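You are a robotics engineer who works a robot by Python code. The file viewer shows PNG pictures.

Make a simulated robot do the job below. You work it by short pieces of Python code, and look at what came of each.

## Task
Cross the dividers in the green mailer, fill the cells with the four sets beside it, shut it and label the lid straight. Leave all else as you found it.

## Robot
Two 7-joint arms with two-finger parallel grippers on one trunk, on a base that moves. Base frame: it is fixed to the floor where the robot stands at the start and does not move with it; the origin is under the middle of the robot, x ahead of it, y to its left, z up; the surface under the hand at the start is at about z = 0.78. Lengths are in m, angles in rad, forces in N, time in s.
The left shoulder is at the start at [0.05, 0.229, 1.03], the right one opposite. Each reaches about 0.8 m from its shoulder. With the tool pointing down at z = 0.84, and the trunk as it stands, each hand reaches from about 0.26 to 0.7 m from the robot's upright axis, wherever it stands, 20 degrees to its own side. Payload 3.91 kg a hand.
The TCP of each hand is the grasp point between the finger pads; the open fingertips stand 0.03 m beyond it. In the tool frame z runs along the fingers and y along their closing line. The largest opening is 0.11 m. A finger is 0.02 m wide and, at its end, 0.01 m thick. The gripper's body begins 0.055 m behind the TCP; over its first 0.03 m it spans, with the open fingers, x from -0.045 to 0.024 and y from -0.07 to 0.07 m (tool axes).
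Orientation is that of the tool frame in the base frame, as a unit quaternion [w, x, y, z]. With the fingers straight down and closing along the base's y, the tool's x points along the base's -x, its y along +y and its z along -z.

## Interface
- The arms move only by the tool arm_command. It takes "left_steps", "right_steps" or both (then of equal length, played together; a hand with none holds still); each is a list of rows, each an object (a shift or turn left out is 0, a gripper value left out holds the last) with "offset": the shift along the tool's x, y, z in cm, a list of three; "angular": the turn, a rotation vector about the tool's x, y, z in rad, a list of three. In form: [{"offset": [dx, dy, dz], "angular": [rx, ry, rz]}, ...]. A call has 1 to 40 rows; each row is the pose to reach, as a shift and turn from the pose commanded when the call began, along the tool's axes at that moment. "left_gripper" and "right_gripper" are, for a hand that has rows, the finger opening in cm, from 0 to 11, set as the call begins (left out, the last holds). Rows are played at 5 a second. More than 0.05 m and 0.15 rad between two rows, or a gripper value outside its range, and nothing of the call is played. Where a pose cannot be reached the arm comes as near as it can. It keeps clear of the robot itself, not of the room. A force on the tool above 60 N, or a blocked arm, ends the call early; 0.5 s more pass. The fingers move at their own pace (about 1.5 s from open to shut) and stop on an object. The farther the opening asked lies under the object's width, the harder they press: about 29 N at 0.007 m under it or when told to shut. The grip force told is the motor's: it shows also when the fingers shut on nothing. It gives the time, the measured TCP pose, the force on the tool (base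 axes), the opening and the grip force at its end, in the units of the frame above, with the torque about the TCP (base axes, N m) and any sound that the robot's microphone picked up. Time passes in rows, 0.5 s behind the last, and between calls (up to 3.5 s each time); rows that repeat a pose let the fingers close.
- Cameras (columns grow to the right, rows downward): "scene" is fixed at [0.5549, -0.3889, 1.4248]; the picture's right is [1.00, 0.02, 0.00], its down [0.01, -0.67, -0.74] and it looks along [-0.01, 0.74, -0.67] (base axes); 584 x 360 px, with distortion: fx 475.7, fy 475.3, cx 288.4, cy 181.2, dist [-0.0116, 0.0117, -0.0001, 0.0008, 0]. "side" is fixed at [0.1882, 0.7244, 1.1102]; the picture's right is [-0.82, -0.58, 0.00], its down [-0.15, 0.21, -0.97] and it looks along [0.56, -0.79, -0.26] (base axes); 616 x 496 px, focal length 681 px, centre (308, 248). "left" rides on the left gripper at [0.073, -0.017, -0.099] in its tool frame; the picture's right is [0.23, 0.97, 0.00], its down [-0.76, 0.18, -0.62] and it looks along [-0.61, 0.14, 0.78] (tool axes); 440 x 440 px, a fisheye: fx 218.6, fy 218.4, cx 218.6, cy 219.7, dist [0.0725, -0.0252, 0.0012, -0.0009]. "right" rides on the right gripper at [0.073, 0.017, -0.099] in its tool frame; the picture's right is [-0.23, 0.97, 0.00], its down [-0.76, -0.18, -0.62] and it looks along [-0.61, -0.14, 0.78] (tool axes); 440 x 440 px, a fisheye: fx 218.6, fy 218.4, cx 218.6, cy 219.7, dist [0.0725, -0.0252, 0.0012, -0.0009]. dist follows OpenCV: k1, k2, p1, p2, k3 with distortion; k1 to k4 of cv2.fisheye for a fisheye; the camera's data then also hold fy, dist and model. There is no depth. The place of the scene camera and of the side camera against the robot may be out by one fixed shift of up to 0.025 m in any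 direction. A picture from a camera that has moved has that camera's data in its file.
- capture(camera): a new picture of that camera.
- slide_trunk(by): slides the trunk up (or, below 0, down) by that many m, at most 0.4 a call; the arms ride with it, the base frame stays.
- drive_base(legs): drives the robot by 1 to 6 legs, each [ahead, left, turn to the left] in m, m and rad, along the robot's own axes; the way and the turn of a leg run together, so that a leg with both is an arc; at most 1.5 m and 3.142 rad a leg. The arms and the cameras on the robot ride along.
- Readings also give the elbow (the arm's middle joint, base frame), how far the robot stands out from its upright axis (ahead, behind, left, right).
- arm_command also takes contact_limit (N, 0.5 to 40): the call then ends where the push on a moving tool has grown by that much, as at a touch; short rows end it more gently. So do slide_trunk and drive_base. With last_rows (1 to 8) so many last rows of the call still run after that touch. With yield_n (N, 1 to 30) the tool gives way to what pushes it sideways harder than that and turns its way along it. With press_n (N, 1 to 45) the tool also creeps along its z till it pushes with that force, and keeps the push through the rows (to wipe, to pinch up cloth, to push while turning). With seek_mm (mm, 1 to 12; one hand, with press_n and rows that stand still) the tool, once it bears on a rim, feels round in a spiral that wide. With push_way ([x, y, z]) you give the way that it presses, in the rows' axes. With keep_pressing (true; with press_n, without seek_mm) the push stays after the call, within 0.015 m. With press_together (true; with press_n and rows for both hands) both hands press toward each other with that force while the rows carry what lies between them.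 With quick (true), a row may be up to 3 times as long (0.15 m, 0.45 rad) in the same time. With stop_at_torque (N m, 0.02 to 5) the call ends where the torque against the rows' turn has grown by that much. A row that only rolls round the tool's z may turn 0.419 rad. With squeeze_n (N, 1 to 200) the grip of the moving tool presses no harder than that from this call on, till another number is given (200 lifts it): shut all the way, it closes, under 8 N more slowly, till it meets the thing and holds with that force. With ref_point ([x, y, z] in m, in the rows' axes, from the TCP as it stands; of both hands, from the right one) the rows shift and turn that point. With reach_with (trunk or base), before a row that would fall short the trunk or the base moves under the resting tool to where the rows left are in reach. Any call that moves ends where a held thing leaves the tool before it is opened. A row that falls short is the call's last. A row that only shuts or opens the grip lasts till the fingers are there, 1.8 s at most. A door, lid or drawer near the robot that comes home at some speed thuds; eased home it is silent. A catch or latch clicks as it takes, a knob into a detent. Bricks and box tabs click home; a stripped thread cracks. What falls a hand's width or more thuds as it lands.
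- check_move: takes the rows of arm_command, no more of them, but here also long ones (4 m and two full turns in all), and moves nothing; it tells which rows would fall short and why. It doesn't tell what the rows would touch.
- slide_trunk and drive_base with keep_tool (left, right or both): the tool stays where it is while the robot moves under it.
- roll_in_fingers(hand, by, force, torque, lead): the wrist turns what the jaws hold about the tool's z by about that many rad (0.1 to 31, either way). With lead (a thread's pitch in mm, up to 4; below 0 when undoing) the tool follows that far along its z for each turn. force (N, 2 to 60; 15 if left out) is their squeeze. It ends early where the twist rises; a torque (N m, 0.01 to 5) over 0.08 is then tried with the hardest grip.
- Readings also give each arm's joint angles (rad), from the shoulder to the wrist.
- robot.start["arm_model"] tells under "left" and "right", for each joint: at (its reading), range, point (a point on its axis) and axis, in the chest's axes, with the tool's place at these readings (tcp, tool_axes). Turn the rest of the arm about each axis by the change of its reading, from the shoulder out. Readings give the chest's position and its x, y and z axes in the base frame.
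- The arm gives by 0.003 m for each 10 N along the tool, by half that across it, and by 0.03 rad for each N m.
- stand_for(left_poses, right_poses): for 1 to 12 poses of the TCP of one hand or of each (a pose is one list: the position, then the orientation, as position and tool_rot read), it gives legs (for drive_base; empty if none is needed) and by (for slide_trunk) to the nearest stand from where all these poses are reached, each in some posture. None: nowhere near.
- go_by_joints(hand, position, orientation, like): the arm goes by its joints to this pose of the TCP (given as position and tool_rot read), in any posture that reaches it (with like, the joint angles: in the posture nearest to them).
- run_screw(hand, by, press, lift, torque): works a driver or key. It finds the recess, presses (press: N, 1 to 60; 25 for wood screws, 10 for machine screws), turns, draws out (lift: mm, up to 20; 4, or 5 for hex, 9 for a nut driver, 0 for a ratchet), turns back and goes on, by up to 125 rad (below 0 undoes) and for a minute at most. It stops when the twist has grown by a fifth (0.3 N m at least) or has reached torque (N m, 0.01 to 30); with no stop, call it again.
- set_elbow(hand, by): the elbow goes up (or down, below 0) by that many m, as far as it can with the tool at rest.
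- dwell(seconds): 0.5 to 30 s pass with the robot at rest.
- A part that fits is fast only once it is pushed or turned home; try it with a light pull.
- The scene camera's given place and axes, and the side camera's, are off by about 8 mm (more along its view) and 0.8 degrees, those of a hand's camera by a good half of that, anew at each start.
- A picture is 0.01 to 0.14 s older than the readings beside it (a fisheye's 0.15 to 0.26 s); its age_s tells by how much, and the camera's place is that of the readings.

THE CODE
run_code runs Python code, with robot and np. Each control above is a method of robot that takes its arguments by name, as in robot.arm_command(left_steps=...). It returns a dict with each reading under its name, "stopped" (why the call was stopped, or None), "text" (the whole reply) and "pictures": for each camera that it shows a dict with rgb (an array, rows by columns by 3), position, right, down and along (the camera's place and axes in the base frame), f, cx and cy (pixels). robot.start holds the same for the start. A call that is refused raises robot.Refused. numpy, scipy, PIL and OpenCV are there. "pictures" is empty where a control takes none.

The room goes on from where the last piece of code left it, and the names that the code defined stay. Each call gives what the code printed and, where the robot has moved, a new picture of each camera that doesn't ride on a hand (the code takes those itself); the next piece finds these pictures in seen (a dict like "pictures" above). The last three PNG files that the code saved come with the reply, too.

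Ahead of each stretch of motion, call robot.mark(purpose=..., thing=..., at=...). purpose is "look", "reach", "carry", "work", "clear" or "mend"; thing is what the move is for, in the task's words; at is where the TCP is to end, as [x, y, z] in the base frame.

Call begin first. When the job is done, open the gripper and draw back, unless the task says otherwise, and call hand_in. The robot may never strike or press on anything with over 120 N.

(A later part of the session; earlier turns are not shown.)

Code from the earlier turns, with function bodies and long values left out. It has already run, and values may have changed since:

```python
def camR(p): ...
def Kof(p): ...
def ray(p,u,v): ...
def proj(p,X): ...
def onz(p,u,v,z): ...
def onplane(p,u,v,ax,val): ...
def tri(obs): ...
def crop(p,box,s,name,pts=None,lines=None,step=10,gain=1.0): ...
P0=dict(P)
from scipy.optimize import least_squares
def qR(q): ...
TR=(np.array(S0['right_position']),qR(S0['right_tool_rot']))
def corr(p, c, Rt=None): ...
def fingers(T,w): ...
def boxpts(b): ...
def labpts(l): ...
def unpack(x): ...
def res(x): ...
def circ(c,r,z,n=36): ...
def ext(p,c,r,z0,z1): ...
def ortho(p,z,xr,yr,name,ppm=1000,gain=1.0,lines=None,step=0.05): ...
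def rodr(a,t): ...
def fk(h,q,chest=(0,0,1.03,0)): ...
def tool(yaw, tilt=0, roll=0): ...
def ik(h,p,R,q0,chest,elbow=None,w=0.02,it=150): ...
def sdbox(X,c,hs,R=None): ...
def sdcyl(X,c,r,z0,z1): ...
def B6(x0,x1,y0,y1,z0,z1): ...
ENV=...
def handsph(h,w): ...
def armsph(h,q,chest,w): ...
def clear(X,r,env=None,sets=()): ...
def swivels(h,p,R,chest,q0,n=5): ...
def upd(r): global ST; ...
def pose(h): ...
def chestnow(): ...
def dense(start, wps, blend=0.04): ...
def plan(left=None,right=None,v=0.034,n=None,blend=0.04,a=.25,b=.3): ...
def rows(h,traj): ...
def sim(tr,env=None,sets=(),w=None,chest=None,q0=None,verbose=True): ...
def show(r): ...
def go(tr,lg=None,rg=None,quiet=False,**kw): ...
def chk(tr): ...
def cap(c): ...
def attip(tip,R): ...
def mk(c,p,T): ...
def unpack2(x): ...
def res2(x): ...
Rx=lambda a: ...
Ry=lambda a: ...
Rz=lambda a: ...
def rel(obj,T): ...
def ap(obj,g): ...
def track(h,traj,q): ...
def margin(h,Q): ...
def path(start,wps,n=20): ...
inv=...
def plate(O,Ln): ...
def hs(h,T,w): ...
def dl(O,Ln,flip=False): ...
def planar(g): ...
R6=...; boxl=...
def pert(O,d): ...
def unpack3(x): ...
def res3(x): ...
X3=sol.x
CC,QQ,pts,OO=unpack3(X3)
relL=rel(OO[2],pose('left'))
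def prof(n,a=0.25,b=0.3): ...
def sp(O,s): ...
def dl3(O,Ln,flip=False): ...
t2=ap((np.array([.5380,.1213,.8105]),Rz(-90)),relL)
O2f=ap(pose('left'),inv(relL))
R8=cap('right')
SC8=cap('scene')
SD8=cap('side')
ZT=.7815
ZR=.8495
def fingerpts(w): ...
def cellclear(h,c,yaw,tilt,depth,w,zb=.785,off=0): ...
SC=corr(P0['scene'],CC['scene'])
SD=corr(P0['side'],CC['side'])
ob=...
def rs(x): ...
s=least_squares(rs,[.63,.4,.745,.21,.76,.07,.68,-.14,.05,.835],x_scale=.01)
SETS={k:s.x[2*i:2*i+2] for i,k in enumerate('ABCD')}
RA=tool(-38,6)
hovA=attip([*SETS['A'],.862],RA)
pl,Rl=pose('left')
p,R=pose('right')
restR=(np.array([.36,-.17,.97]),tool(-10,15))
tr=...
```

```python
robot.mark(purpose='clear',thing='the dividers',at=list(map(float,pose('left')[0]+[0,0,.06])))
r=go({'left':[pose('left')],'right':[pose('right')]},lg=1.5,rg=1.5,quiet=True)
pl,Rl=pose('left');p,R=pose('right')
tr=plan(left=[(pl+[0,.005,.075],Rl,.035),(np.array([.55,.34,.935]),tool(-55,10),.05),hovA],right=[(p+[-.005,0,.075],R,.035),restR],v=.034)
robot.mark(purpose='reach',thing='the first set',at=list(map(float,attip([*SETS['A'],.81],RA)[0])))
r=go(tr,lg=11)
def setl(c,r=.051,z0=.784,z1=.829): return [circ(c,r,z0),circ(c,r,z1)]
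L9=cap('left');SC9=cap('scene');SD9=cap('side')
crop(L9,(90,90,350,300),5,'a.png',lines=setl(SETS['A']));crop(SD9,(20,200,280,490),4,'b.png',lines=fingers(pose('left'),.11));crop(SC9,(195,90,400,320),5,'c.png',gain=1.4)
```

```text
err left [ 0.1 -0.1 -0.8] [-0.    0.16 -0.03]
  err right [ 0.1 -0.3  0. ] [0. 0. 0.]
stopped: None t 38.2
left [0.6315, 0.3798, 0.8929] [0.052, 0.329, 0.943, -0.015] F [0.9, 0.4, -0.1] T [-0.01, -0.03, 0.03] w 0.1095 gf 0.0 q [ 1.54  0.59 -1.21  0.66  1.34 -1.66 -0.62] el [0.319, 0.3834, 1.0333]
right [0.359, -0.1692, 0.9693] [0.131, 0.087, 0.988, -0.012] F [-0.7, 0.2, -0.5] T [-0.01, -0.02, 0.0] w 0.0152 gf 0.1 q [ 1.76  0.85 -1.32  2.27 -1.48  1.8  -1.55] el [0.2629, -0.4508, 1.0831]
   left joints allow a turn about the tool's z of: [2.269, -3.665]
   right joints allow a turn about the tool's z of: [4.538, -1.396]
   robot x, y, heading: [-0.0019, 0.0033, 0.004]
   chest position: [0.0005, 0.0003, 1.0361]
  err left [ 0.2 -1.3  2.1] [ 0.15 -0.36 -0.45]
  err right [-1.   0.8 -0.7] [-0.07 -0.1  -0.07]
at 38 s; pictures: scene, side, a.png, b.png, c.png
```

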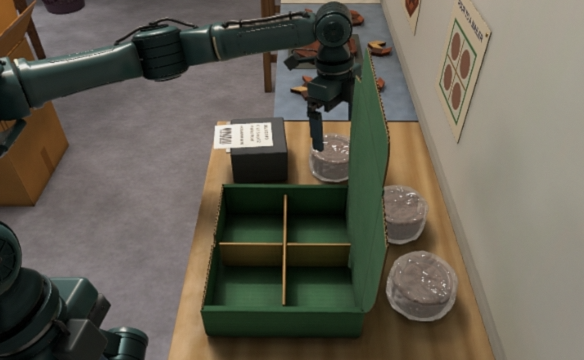

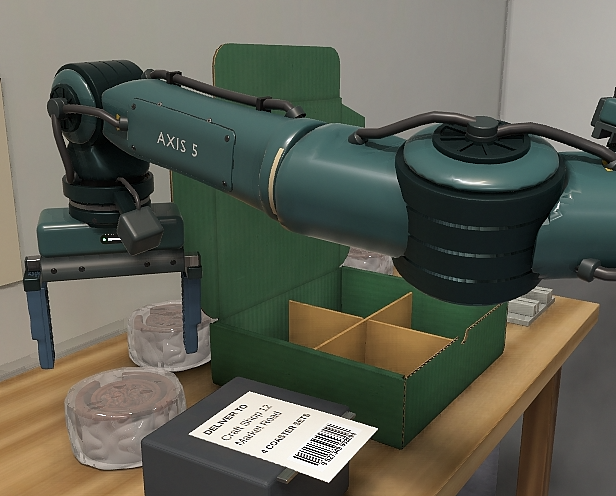

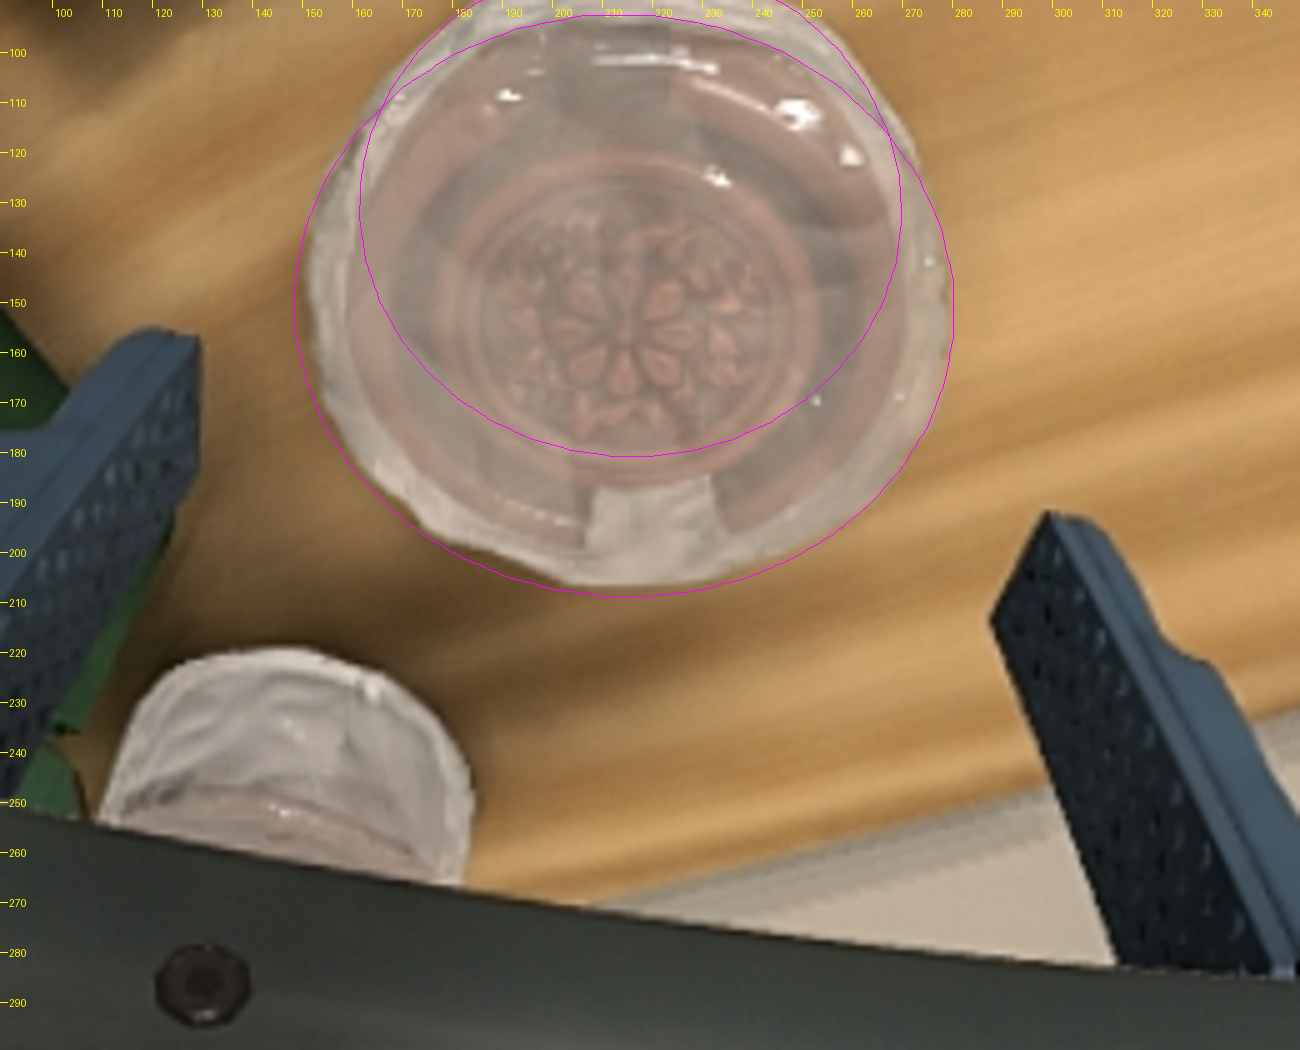

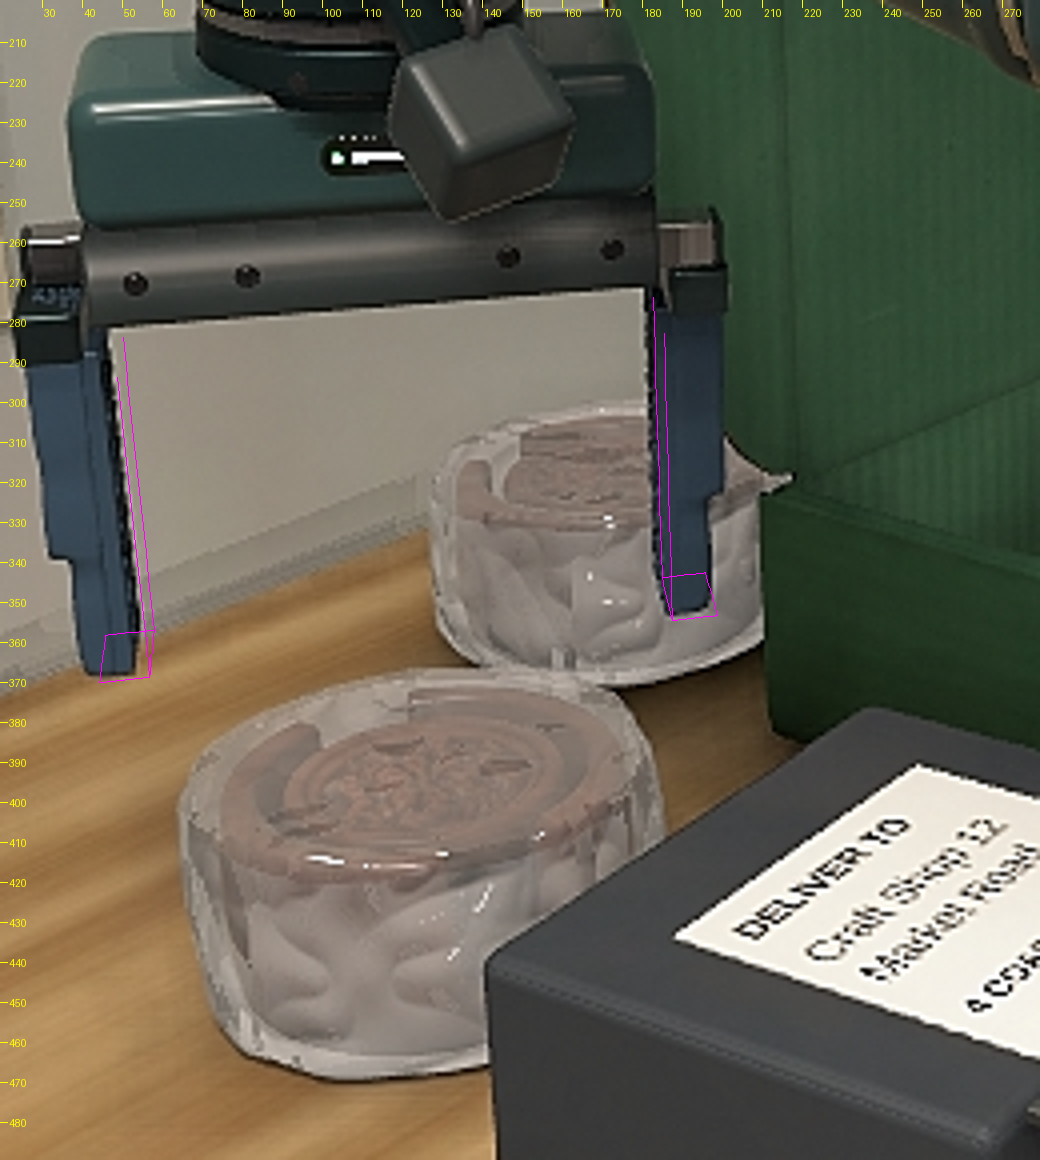

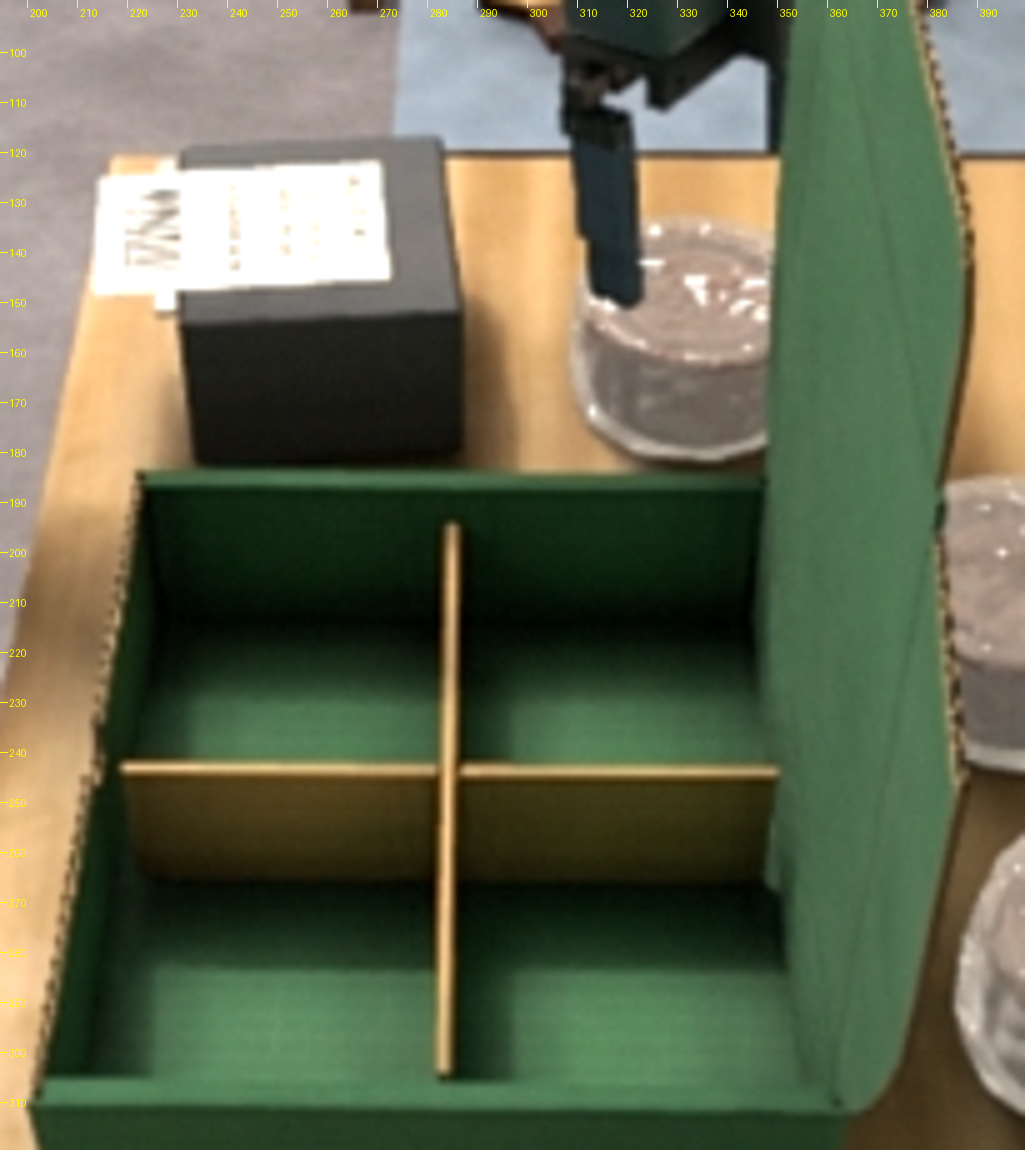

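```python
def gripset(c,yaw,tilt,depth=.021,top=.8295):
    R=tool(yaw,tilt); return attip(np.array([c[0],c[1],top-depth])+Rz(yaw)[:,0]*np.tan(np.radians(tilt))*depth/2,R)
cA=SETS['A']-RA[:2,1]*.0008
gA=gripset(cA,-38,6)
tr=plan(left=[gA],n=8,b=.5)
r=go(tr)
r=go({'left':[pose('left')]},lg=0,squeeze_n=18)
L10=cap('left');SD10=cap('side')
crop(L10,(90,70,350,290),5,'a.png');crop(SD10,(20,280,250,496),5,'b.png')
```

```text
stopped: None t 40.1
left [0.6309, 0.3804, 0.8369] [0.047, 0.325, 0.945, -0.017] F [-0.4, 0.2, -0.6] T [-0.01, -0.01, 0.0] w 0.1095 gf 0.1 q [ 1.43  0.59 -1.2   0.67  1.33 -1.58 -0.61] el [0.3156, 0.3855, 1.0056]
right [0.3592, -0.1694, 0.9693] [0.131, 0.087, 0.988, -0.012] F [-0.3, 0.1, -0.7] T [-0.01, 0.04, 0.02] w 0.0152 gf 0.1 q [ 1.76  0.85 -1.32  2.27 -1.48  1.8  -1.55] el [0.2629, -0.4508, 1.0831]
   left joints allow a turn about the tool's z of: [2.269, -3.665]
   robot x, y, heading: [-0.0019, 0.0033, 0.004]
   chest position: [0.0005, 0.0003, 1.0361]
  err left [-0.7  0.6 -0.4] [0.1  0.27 0.04]
stopped: None t 41.1
left [0.6309, 0.3806, 0.8369] [0.047, 0.325, 0.945, -0.018] F [0.3, 0.2, -0.1] T [0.05, 0.01, 0.0] w 0.1004 gf 16.7 q [ 1.43  0.59 -1.2   0.67  1.33 -1.58 -0.62] el [0.3156, 0.3855, 1.0056]
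right [0.3592, -0.1693, 0.9693] [0.131, 0.087, 0.988, -0.012] F [0.4, 0.2, -0.8] T [-0.02, -0.04, 0.03] w 0.0152 gf 0.0 q [ 1.76  0.85 -1.32  2.27 -1.48  1.8  -1.55] el [0.2629, -0.4508, 1.0831]
   left joints allow a turn about the tool's z of: [2.269, -3.665]
   robot x, y, heading: [-0.0019, 0.0033, 0.004]
   chest position: [0.0005, 0.0003, 1.0361]
  err left [0.  0.2 0. ] [-0.11  0.04 -0.01]
at 41 s; pictures: scene, side, a.png, b.png
```

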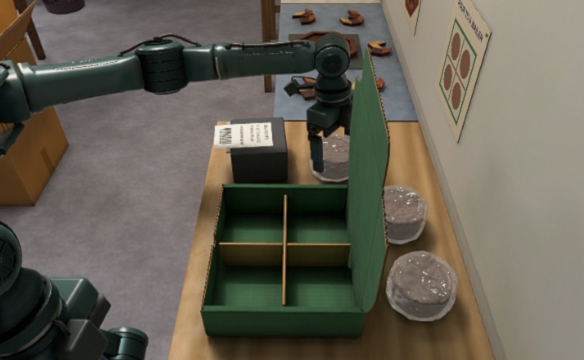

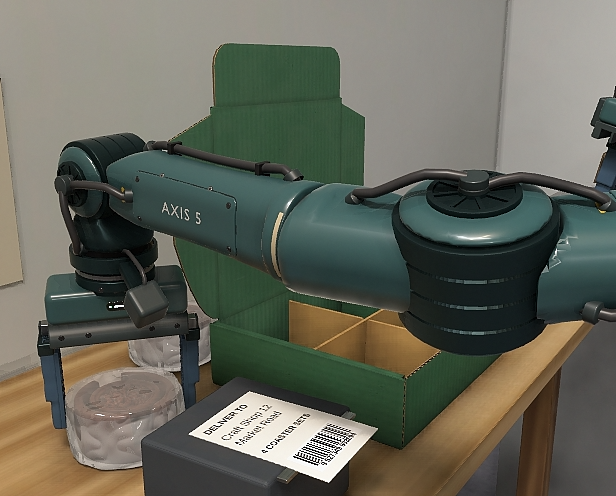

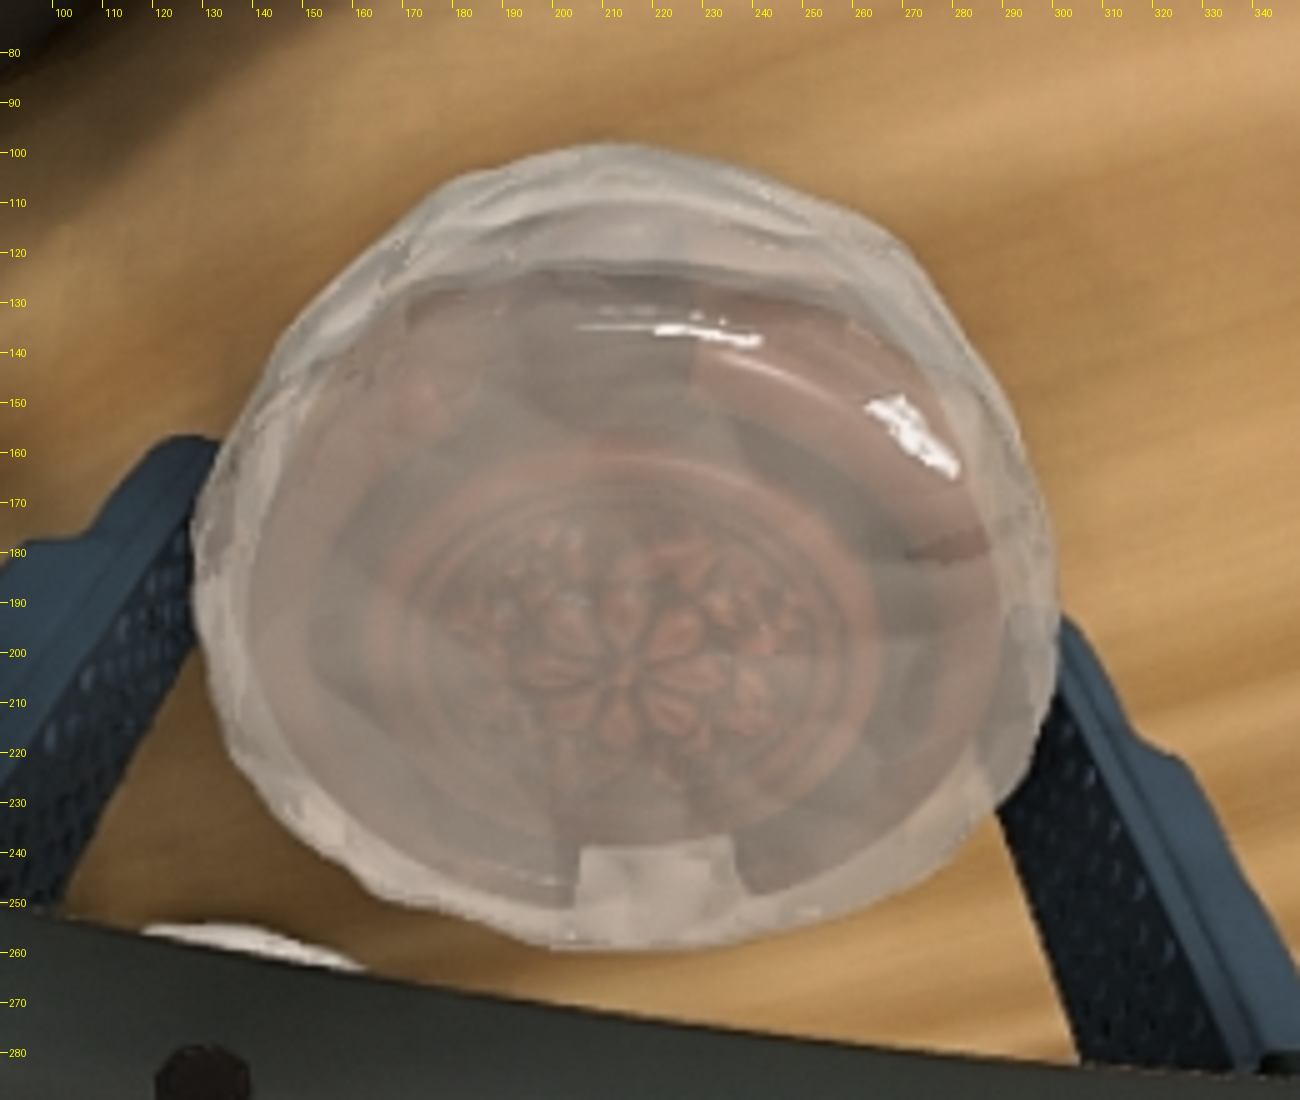

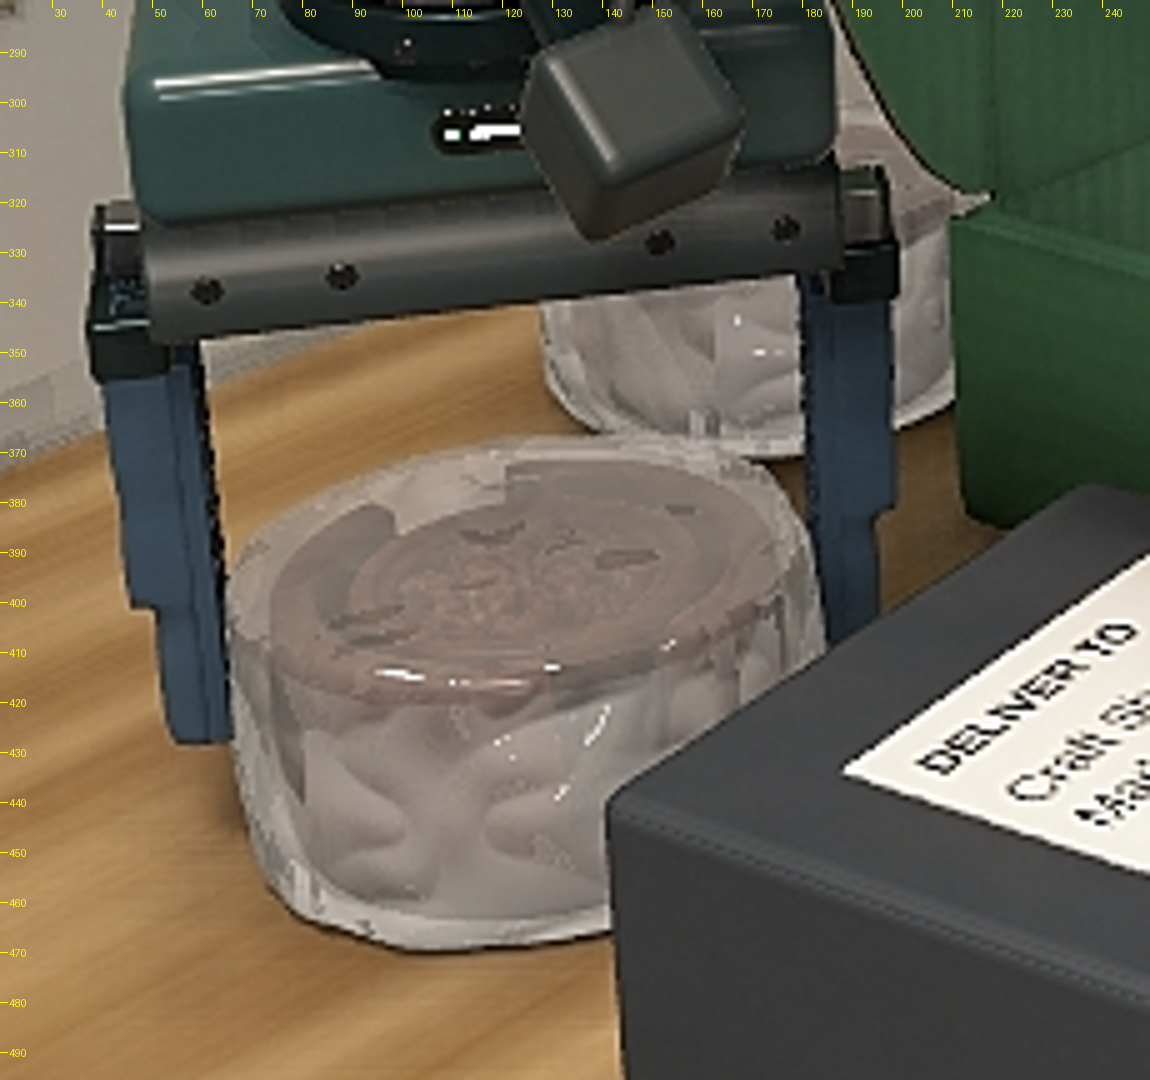

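```python
RS=.051
def setrel(h,c):
    T=pose(h); y=T[1][:,1]; c=np.array([c[0],c[1],ZT]); c=c-np.r_[y[:2],0]*((c-T[0])@y)   # centred between the pads
    return rel((c,np.eye(3)),T)
def bestplace(h,g,c0,yaws,yaw0,w=.104,zb=.785):
    out=[]
    for yaw in yaws:
        for dx in np.arange(-.003,.0031,.001):
            for dy in np.arange(-.007,.0071,.001):
                O=(np.array([c0[0]+dx,c0[1]+dy,zb]),Rz(yaw-yaw0)); T=ap(O,g)
                F=T[0]+fingerpts(w)@T[1].T; a=clear(F,np.zeros(len(F)),env=CELL)
                C=circ(O[0],RS,.83,4); b=clear(C,np.zeros(len(C)),env=CELL)
                out.append((min(a[0],b[0]),yaw,O[0][:2].copy(),a[:2],b[:2]))
    out.sort(key=lambda t:-t[0]); return out[:4]
CELL={k:ENV[k] for k in('lid','front','wl','wr','d1','d2')}
relS=setrel('left',SETS['A']); print(relS[0])
for o in bestplace('left',relS,(.593,.1818),(-33,-36,-39,-42,-45),-38): print(o)
```

```text
[-0.0023  0.002   0.0554]
(0.001, -33, array([0.592 , 0.1748]), (0.0017, 'd1'), (0.001, 'd1'))
(0.001, -33, array([0.593 , 0.1748]), (0.0017, 'd1'), (0.001, 'd1'))
(0.001, -33, array([0.594 , 0.1748]), (0.0017, 'd1'), (0.001, 'd1'))
(0.001, -33, array([0.595 , 0.1748]), (0.0017, 'd1'), (0.001, 'd1'))
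at 41 s; pictures: none, as the robot has not moved
```

```python
GEO=dict(xf=.4263,xb=.647,yl=.2409,yr=.0015,dx=.5377,dy=.1213)
def cellenv(name,G=GEO):
    x0,x1=(G['dx']+.0015,G['xb']) if name[0]=='B' else (G['xf'],G['dx']-.0015)
    y0,y1=(G['dy']+.0015,G['yl']) if name[1]=='L' else (G['yr'],G['dy']-.0015)
    return {'x0':B6(x0-.1,x0,-1,1,.7,.8405 if name[0]=='B' else ZR),'x1':B6(x1,x1+.1,-1,1,.7,1.1 if name[0]=='B' else .8405),
            'y0':B6(0,1,y0-.1,y0,.7,.8405 if name[1]=='L' else ZR),'y1':B6(0,1,y1,y1+.1,.7,ZR if name[1]=='L' else .8405)},np.array([x0+x1,y0+y1])/2
def fingerpts(w):
    L=[]
    for sg in(1,-1):
        for z in list(np.arange(.0295,-.045,-.002)):
            th=.0102 if z>.005 else .0138
            for xx in(-.0101,.0101): L.append((xx,sg*(w/2+th),z))
    return np.array(L)
def bestplace(g,name,yaws,yaw0,w=.104,zb=.785,k=4):
    out=[]; E,c0=cellenv(name); Fp=fingerpts(w)
    for yaw in yaws:
        for dx in np.arange(-.003,.0031,.0005):
            for dy in np.arange(-.006,.0061,.0005):
                O=(np.array([c0[0]+dx,c0[1]+dy,zb]),Rz(yaw-yaw0)); T=ap(O,g)
                F=T[0]+Fp@T[1].T; a=clear(F,np.zeros(len(F)),env=E)
                C=circ(O[0],RS,.83,4); b=clear(C,np.zeros(len(C)),env=E)
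                out.append((min(a[0],b[0]),yaw,O[0][:2].copy(),a[:2],b[:2]))
    out.sort(key=lambda t:-t[0]); return out[:k]
for zb in(.785,.792):
    for o in bestplace(relS,'BL',(-38,-40,-42,-44,-46),-38,zb=zb): print(zb,o)
```

```text
0.785 (0.0015, -40, array([0.5931, 0.1794]), (0.0015, 'y0'), (0.0029, 'x0'))
0.785 (0.0015, -40, array([0.5936, 0.1794]), (0.0015, 'y0'), (0.0024, 'x1'))
0.785 (0.0015, -40, array([0.5941, 0.1794]), (0.0015, 'y0'), (0.0019, 'x1'))
0.785 (0.0014, -40, array([0.5931, 0.1799]), (0.0014, 'y1'), (0.0029, 'x0'))
0.792 (0.0027, -42, array([0.5931, 0.1784]), (0.0027, 'y0'), (0.0029, 'x0'))
0.792 (0.0027, -42, array([0.5931, 0.1789]), (0.0027, 'x0'), (0.0029, 'x0'))
0.792 (0.0027, -42, array([0.5931, 0.1794]), (0.0027, 'x0'), (0.0029, 'x0'))
0.792 (0.0027, -42, array([0.5931, 0.1799]), (0.0027, 'x0'), (0.0029, 'x0'))
at 41 s; pictures: none, as the robot has not moved
```

```python
def setT(c,zb,dyaw,g): return ap((np.array([c[0],c[1],zb]),Rz(dyaw)),g)
def setclear(tr,h,g,env=None,sets=()):
    o=[]
    for T in tr[h]:
        O=ap(T,inv(g)); C=np.r_[circ((0,0),RS,0.003,24),circ((0,0),RS,.045,24),circ((0,0),RS/2,0.0,8)]@O[1].T+O[0]
        o.append(clear(C,np.zeros(len(C)),env=env,sets=sets)[:2])
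    return o
cBL=np.array([.5931,.1795])
p,R=pose('left')
tr=plan(left=[(p+[-.004,0,.09],R,.035),(*setT((.572,.31),.874,-2,relS),.045),(*setT((.585,.20),.872,-3,relS),.02),setT(cBL,.854,-3,relS)],v=.03)
q=sim(tr,sets='BCD',w={'left':.1}); c=chk(tr); print(setclear(tr,'left',relS,sets='B'))
```

```text
n 15 clear {'left': (0.0067, 'wings2', 7, 14)} arms (0.3086, 14) ikerr {'left': 0.0} {'left': array([ 1.49,  0.47, -1.19,  1.17,  1.37, -1.75, -0.06])}
every row is in reach
[(0.0039, 'table'), (0.0156, 'table'), (0.0351, 'table'), (0.0324, 'wings'), (0.0253, 'wings'), (0.017, 'wings'), (0.0135, 'wings'), (0.017, 'wings'), (0.0196, 'wings'), (0.0172, 'wings2'), (0.0138, 'lid'), (0.0106, 'lid'), (0.0067, 'wings2'), (0.0039, 'wings2'), (0.003, 'wings2')]
at 41 s; pictures: scene, side
```

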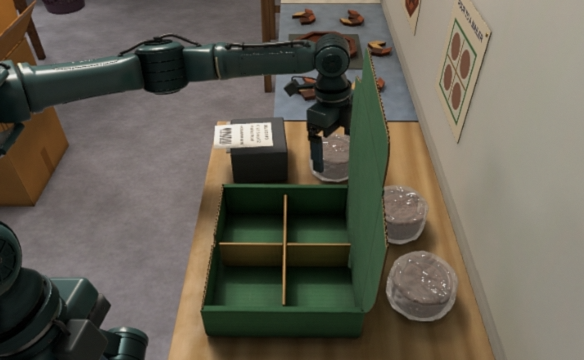

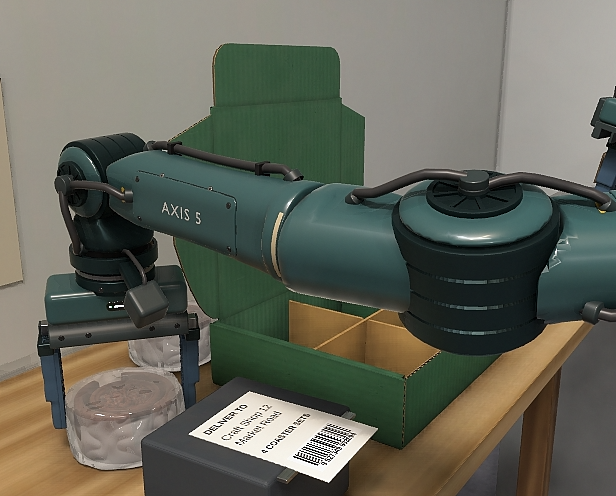

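```python
tr=plan(left=[(p+[-.004,0,.09],R,.035),(*setT((.572,.31),.874,-2,relS),.045),(*setT((.587,.19),.874,-3,relS),.015),setT(cBL,.849,-3,relS)],v=.03)
robot.mark(purpose='carry',thing='the first set',at=list(map(float,setT(cBL,.785,-3,relS)[0])))
r=go(tr)
def cross(G=GEO): return [[(.4327,G['dy'],.8405),(.643,G['dy'],.8405)],[(G['dx'],.009,.8405),(G['dx'],.2335,.8405)]]
O=ap(pose('left'),inv(relS)); print(O[0])
L11=cap('left');SC11=cap('scene');SD11=cap('side')
LL=cross()+boxl(X3[24:31],s=.0098)+[circ(O[0],RS,O[0][2]+z) for z in(.004,.044)]
crop(L11,(40,40,380,290),4,'a.png',lines=LL,gain=1.3);crop(SD11,(190,220,420,390),6,'b.png',lines=LL,gain=1.3);crop(SC11,(260,120,370,270),8,'c.png',gain=1.5,lines=LL)
```

```text
stopped: None t 44.6
left [0.593, 0.1807, 0.9044] [0.049, 0.346, 0.937, -0.02] F [-0.4, -0.7, -2.7] T [0.0, 0.0, -0.02] w 0.1004 gf 16.6 q [ 1.49  0.48 -1.22  1.16  1.38 -1.73 -0.06] el [0.3338, 0.3571, 1.0215]
right [0.3593, -0.1693, 0.9693] [0.131, 0.087, 0.988, -0.012] F [0.2, 0.0, 0.1] T [-0.01, -0.03, 0.01] w 0.0152 gf 0.1 q [ 1.76  0.85 -1.32  2.27 -1.48  1.8  -1.55] el [0.2654, -0.4473, 1.0848]
   left joints allow a turn about the tool's z of: [2.793, -3.142]
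   robot x, y, heading: [-0.0019, 0.0033, 0.004]
   chest position: [0.0006, -0.0004, 1.036]
  err left [ 2.1 -0.9  0. ] [-0.2  -0.22  0.42]
[0.5954 0.1784 0.849 ]
at 45 s; pictures: scene, side, a.png, b.png, c.png
```

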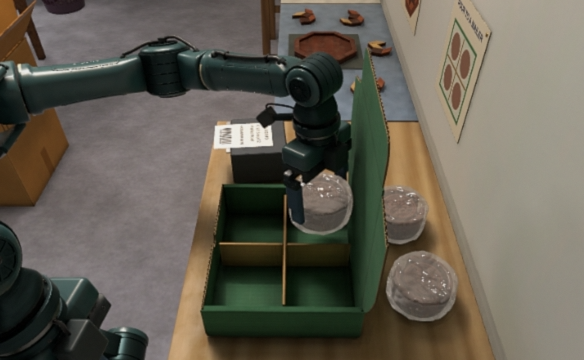

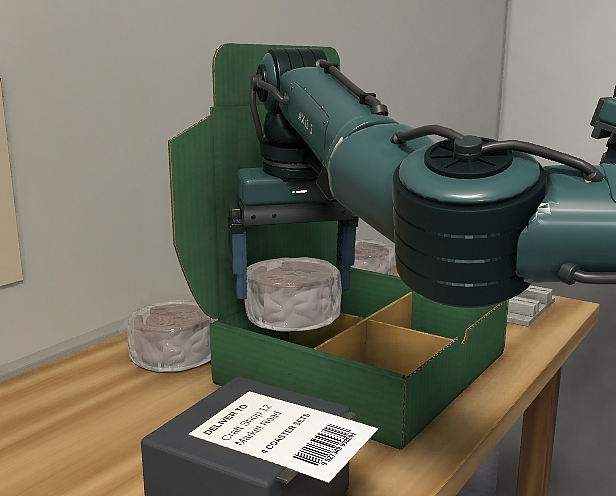

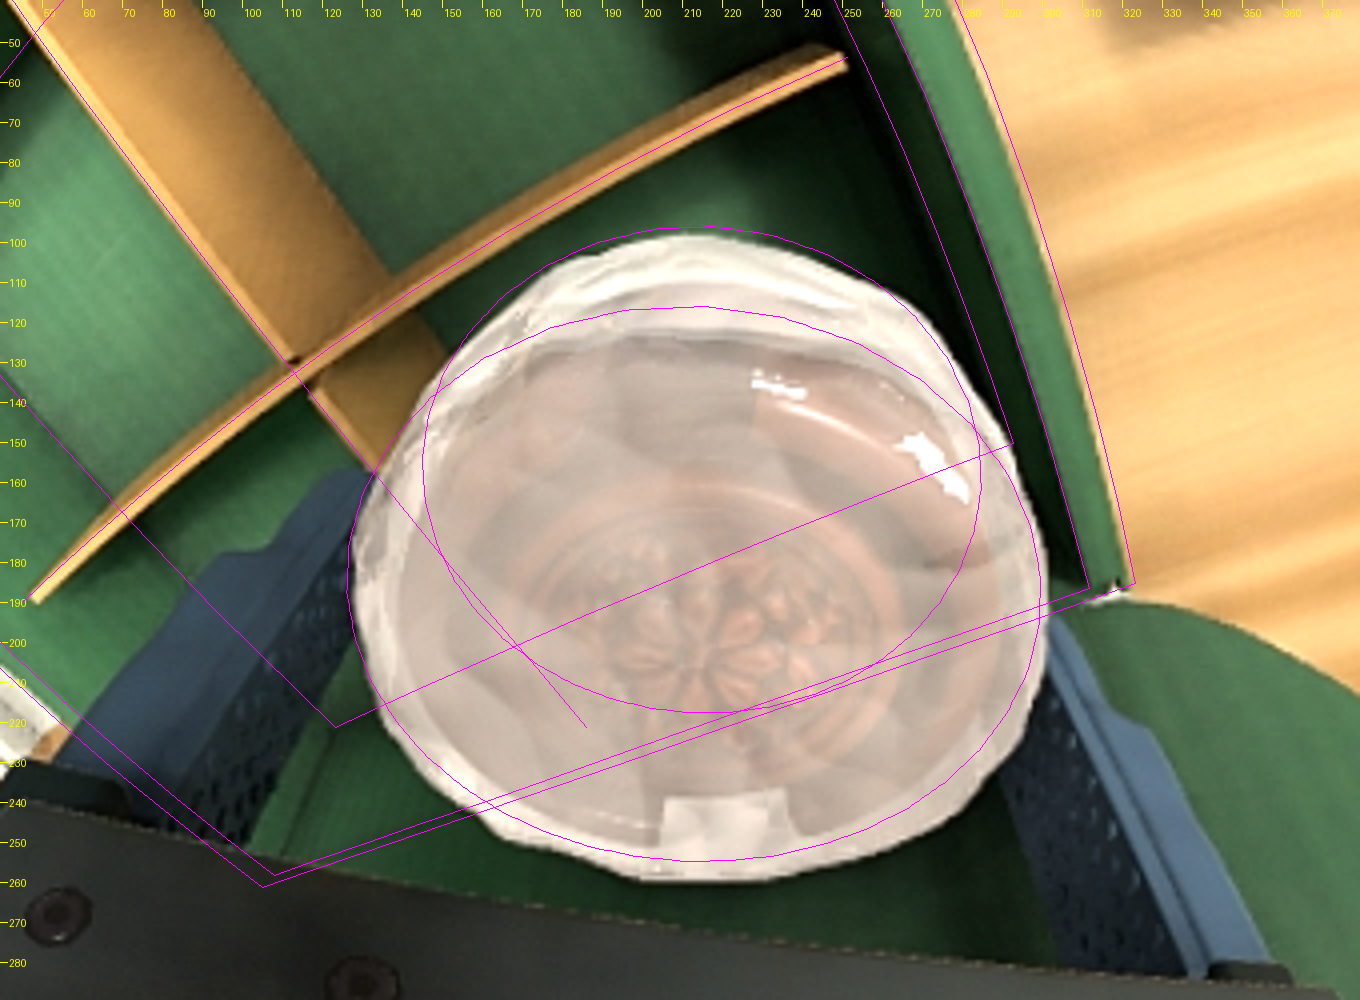

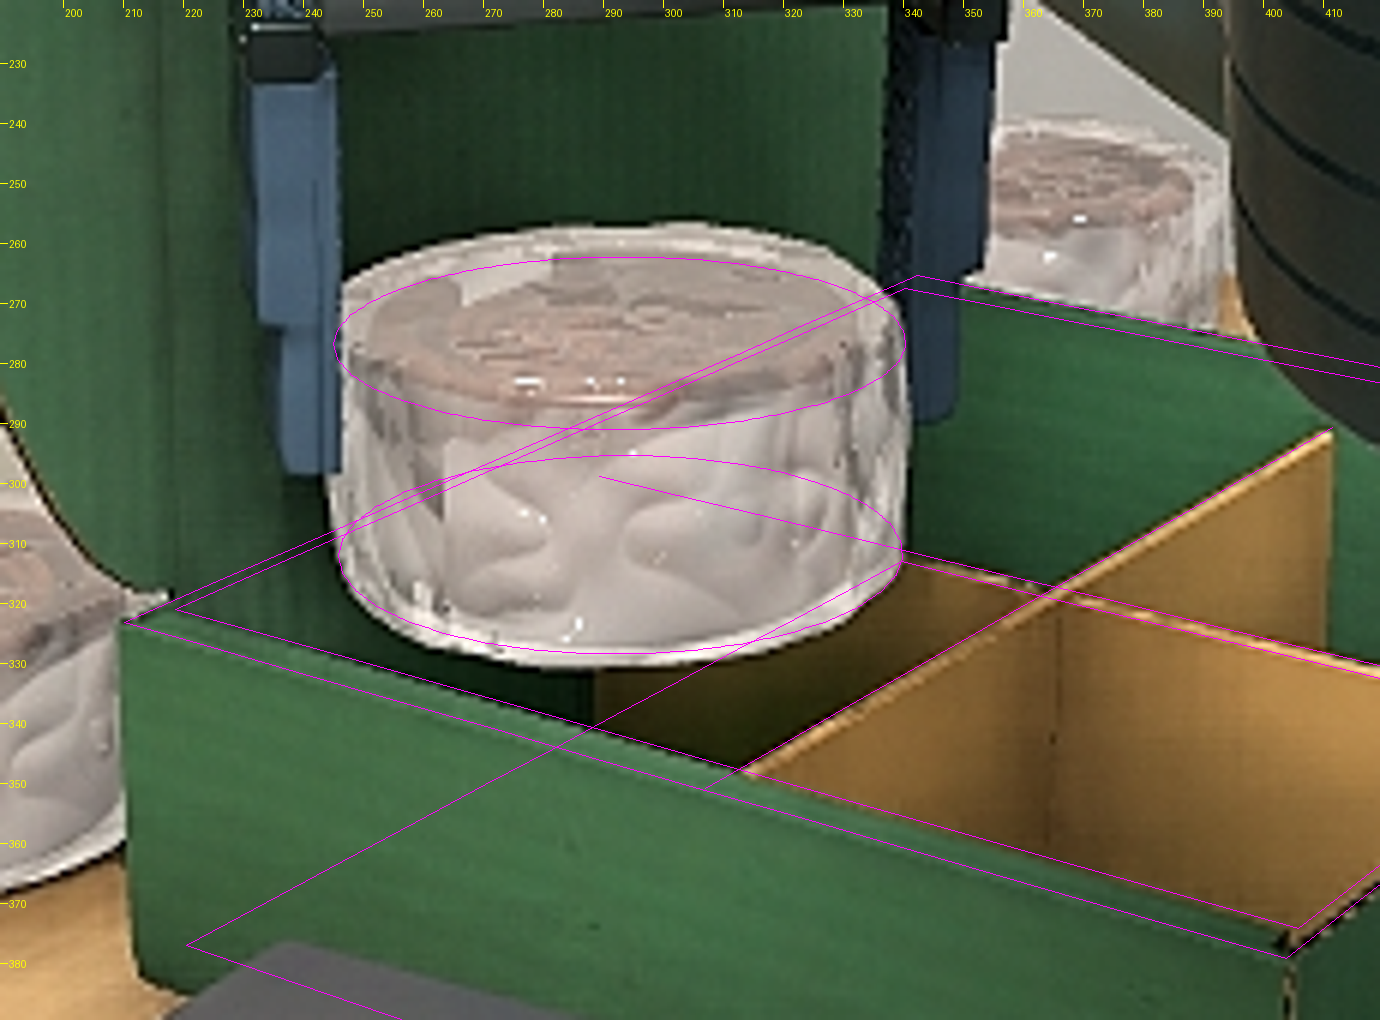

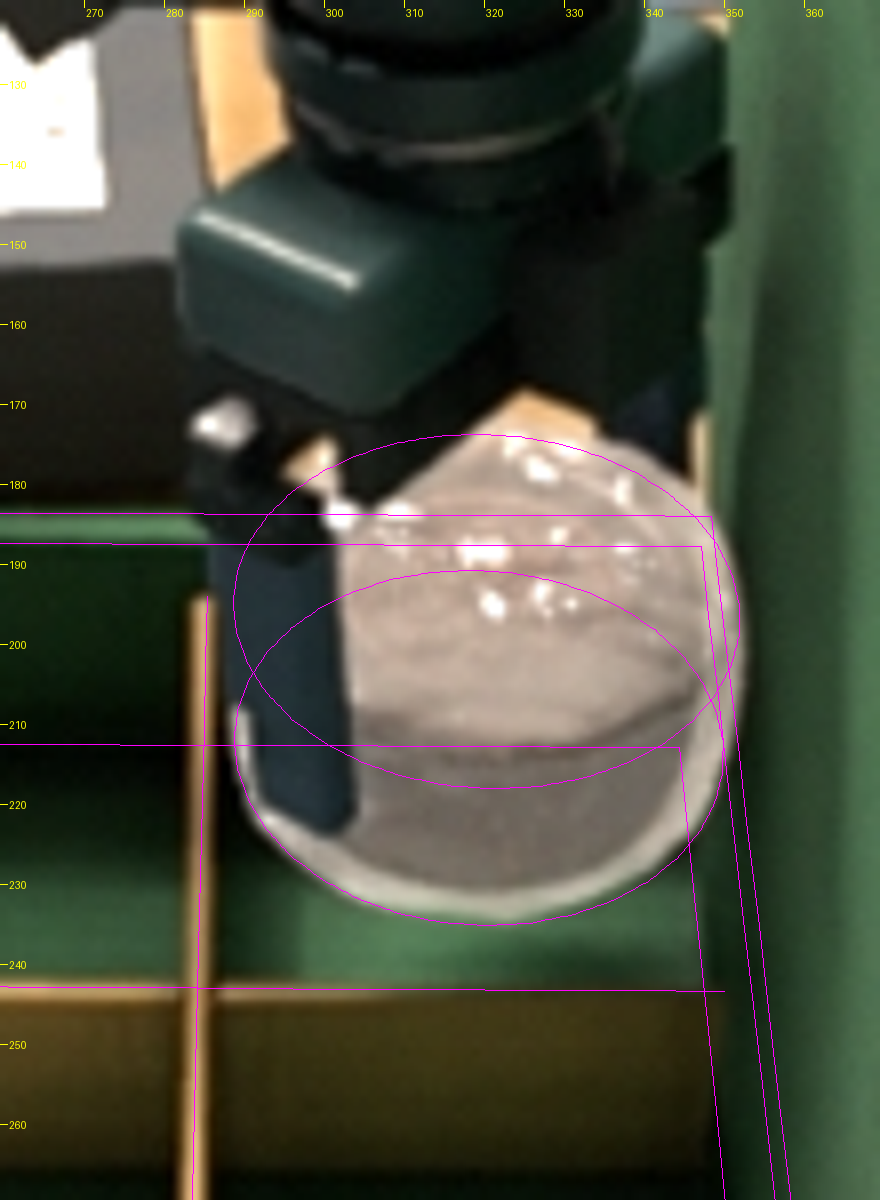

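```python
cBL=np.array([.5930,.1797])
tr=plan(left=[(*setT(cBL,.843,-3,relS),.003),setT(cBL,.7825,-3,relS)],n=15,a=.1,b=.2)
r=go(tr,contact_limit=4.0)
O=ap(pose('left'),inv(relS)); print(O[0])
L12=cap('left');SC12=cap('scene');SD12=cap('side')
crop(L12,(40,40,380,290),4,'a.png',gain=1.3);crop(SD12,(190,220,420,390),6,'b.png',gain=1.3);crop(SC12,(260,140,370,280),8,'c.png',gain=1.5,lines=cross())
```

```text
stopped: stopped in row 15 (left hand): the force on the tool changed by as much as was asked; the commanded pose now lies on the row's line, as far along as the tool got t 48.3
left [0.5901, 0.1827, 0.8421] [0.046, 0.35, 0.936, -0.017] F [1.6, 0.1, -1.9] T [0.0, -0.01, -0.02] w 0.1004 gf 16.5 q [ 1.39  0.5  -1.27  1.2   1.35 -1.61 -0.06] el [0.3274, 0.3615, 0.9911]
right [0.3593, -0.1693, 0.9693] [0.131, 0.087, 0.988, -0.012] F [-0.2, 0.5, -0.4] T [0.01, -0.04, 0.0] w 0.0152 gf 0.0 q [ 1.76  0.85 -1.32  2.27 -1.48  1.8  -1.55] el [0.2654, -0.4473, 1.0848]
   left joints allow a turn about the tool's z of: [2.967, -3.142]
   robot x, y, heading: [-0.0019, 0.0033, 0.004]
   chest position: [0.0006, -0.0004, 1.0357]
   stopped in row 15 (left hand): the force on the tool changed by as much as was asked; the commanded pose now lies on the row's line, as far along as the tool got
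  err left [-0.7  0.9  4.2] [ 0.26 -0.04 -0.04]
[0.5923 0.1808 0.7867]
at 48 s; pictures: scene, side, a.png, b.png, c.png
```

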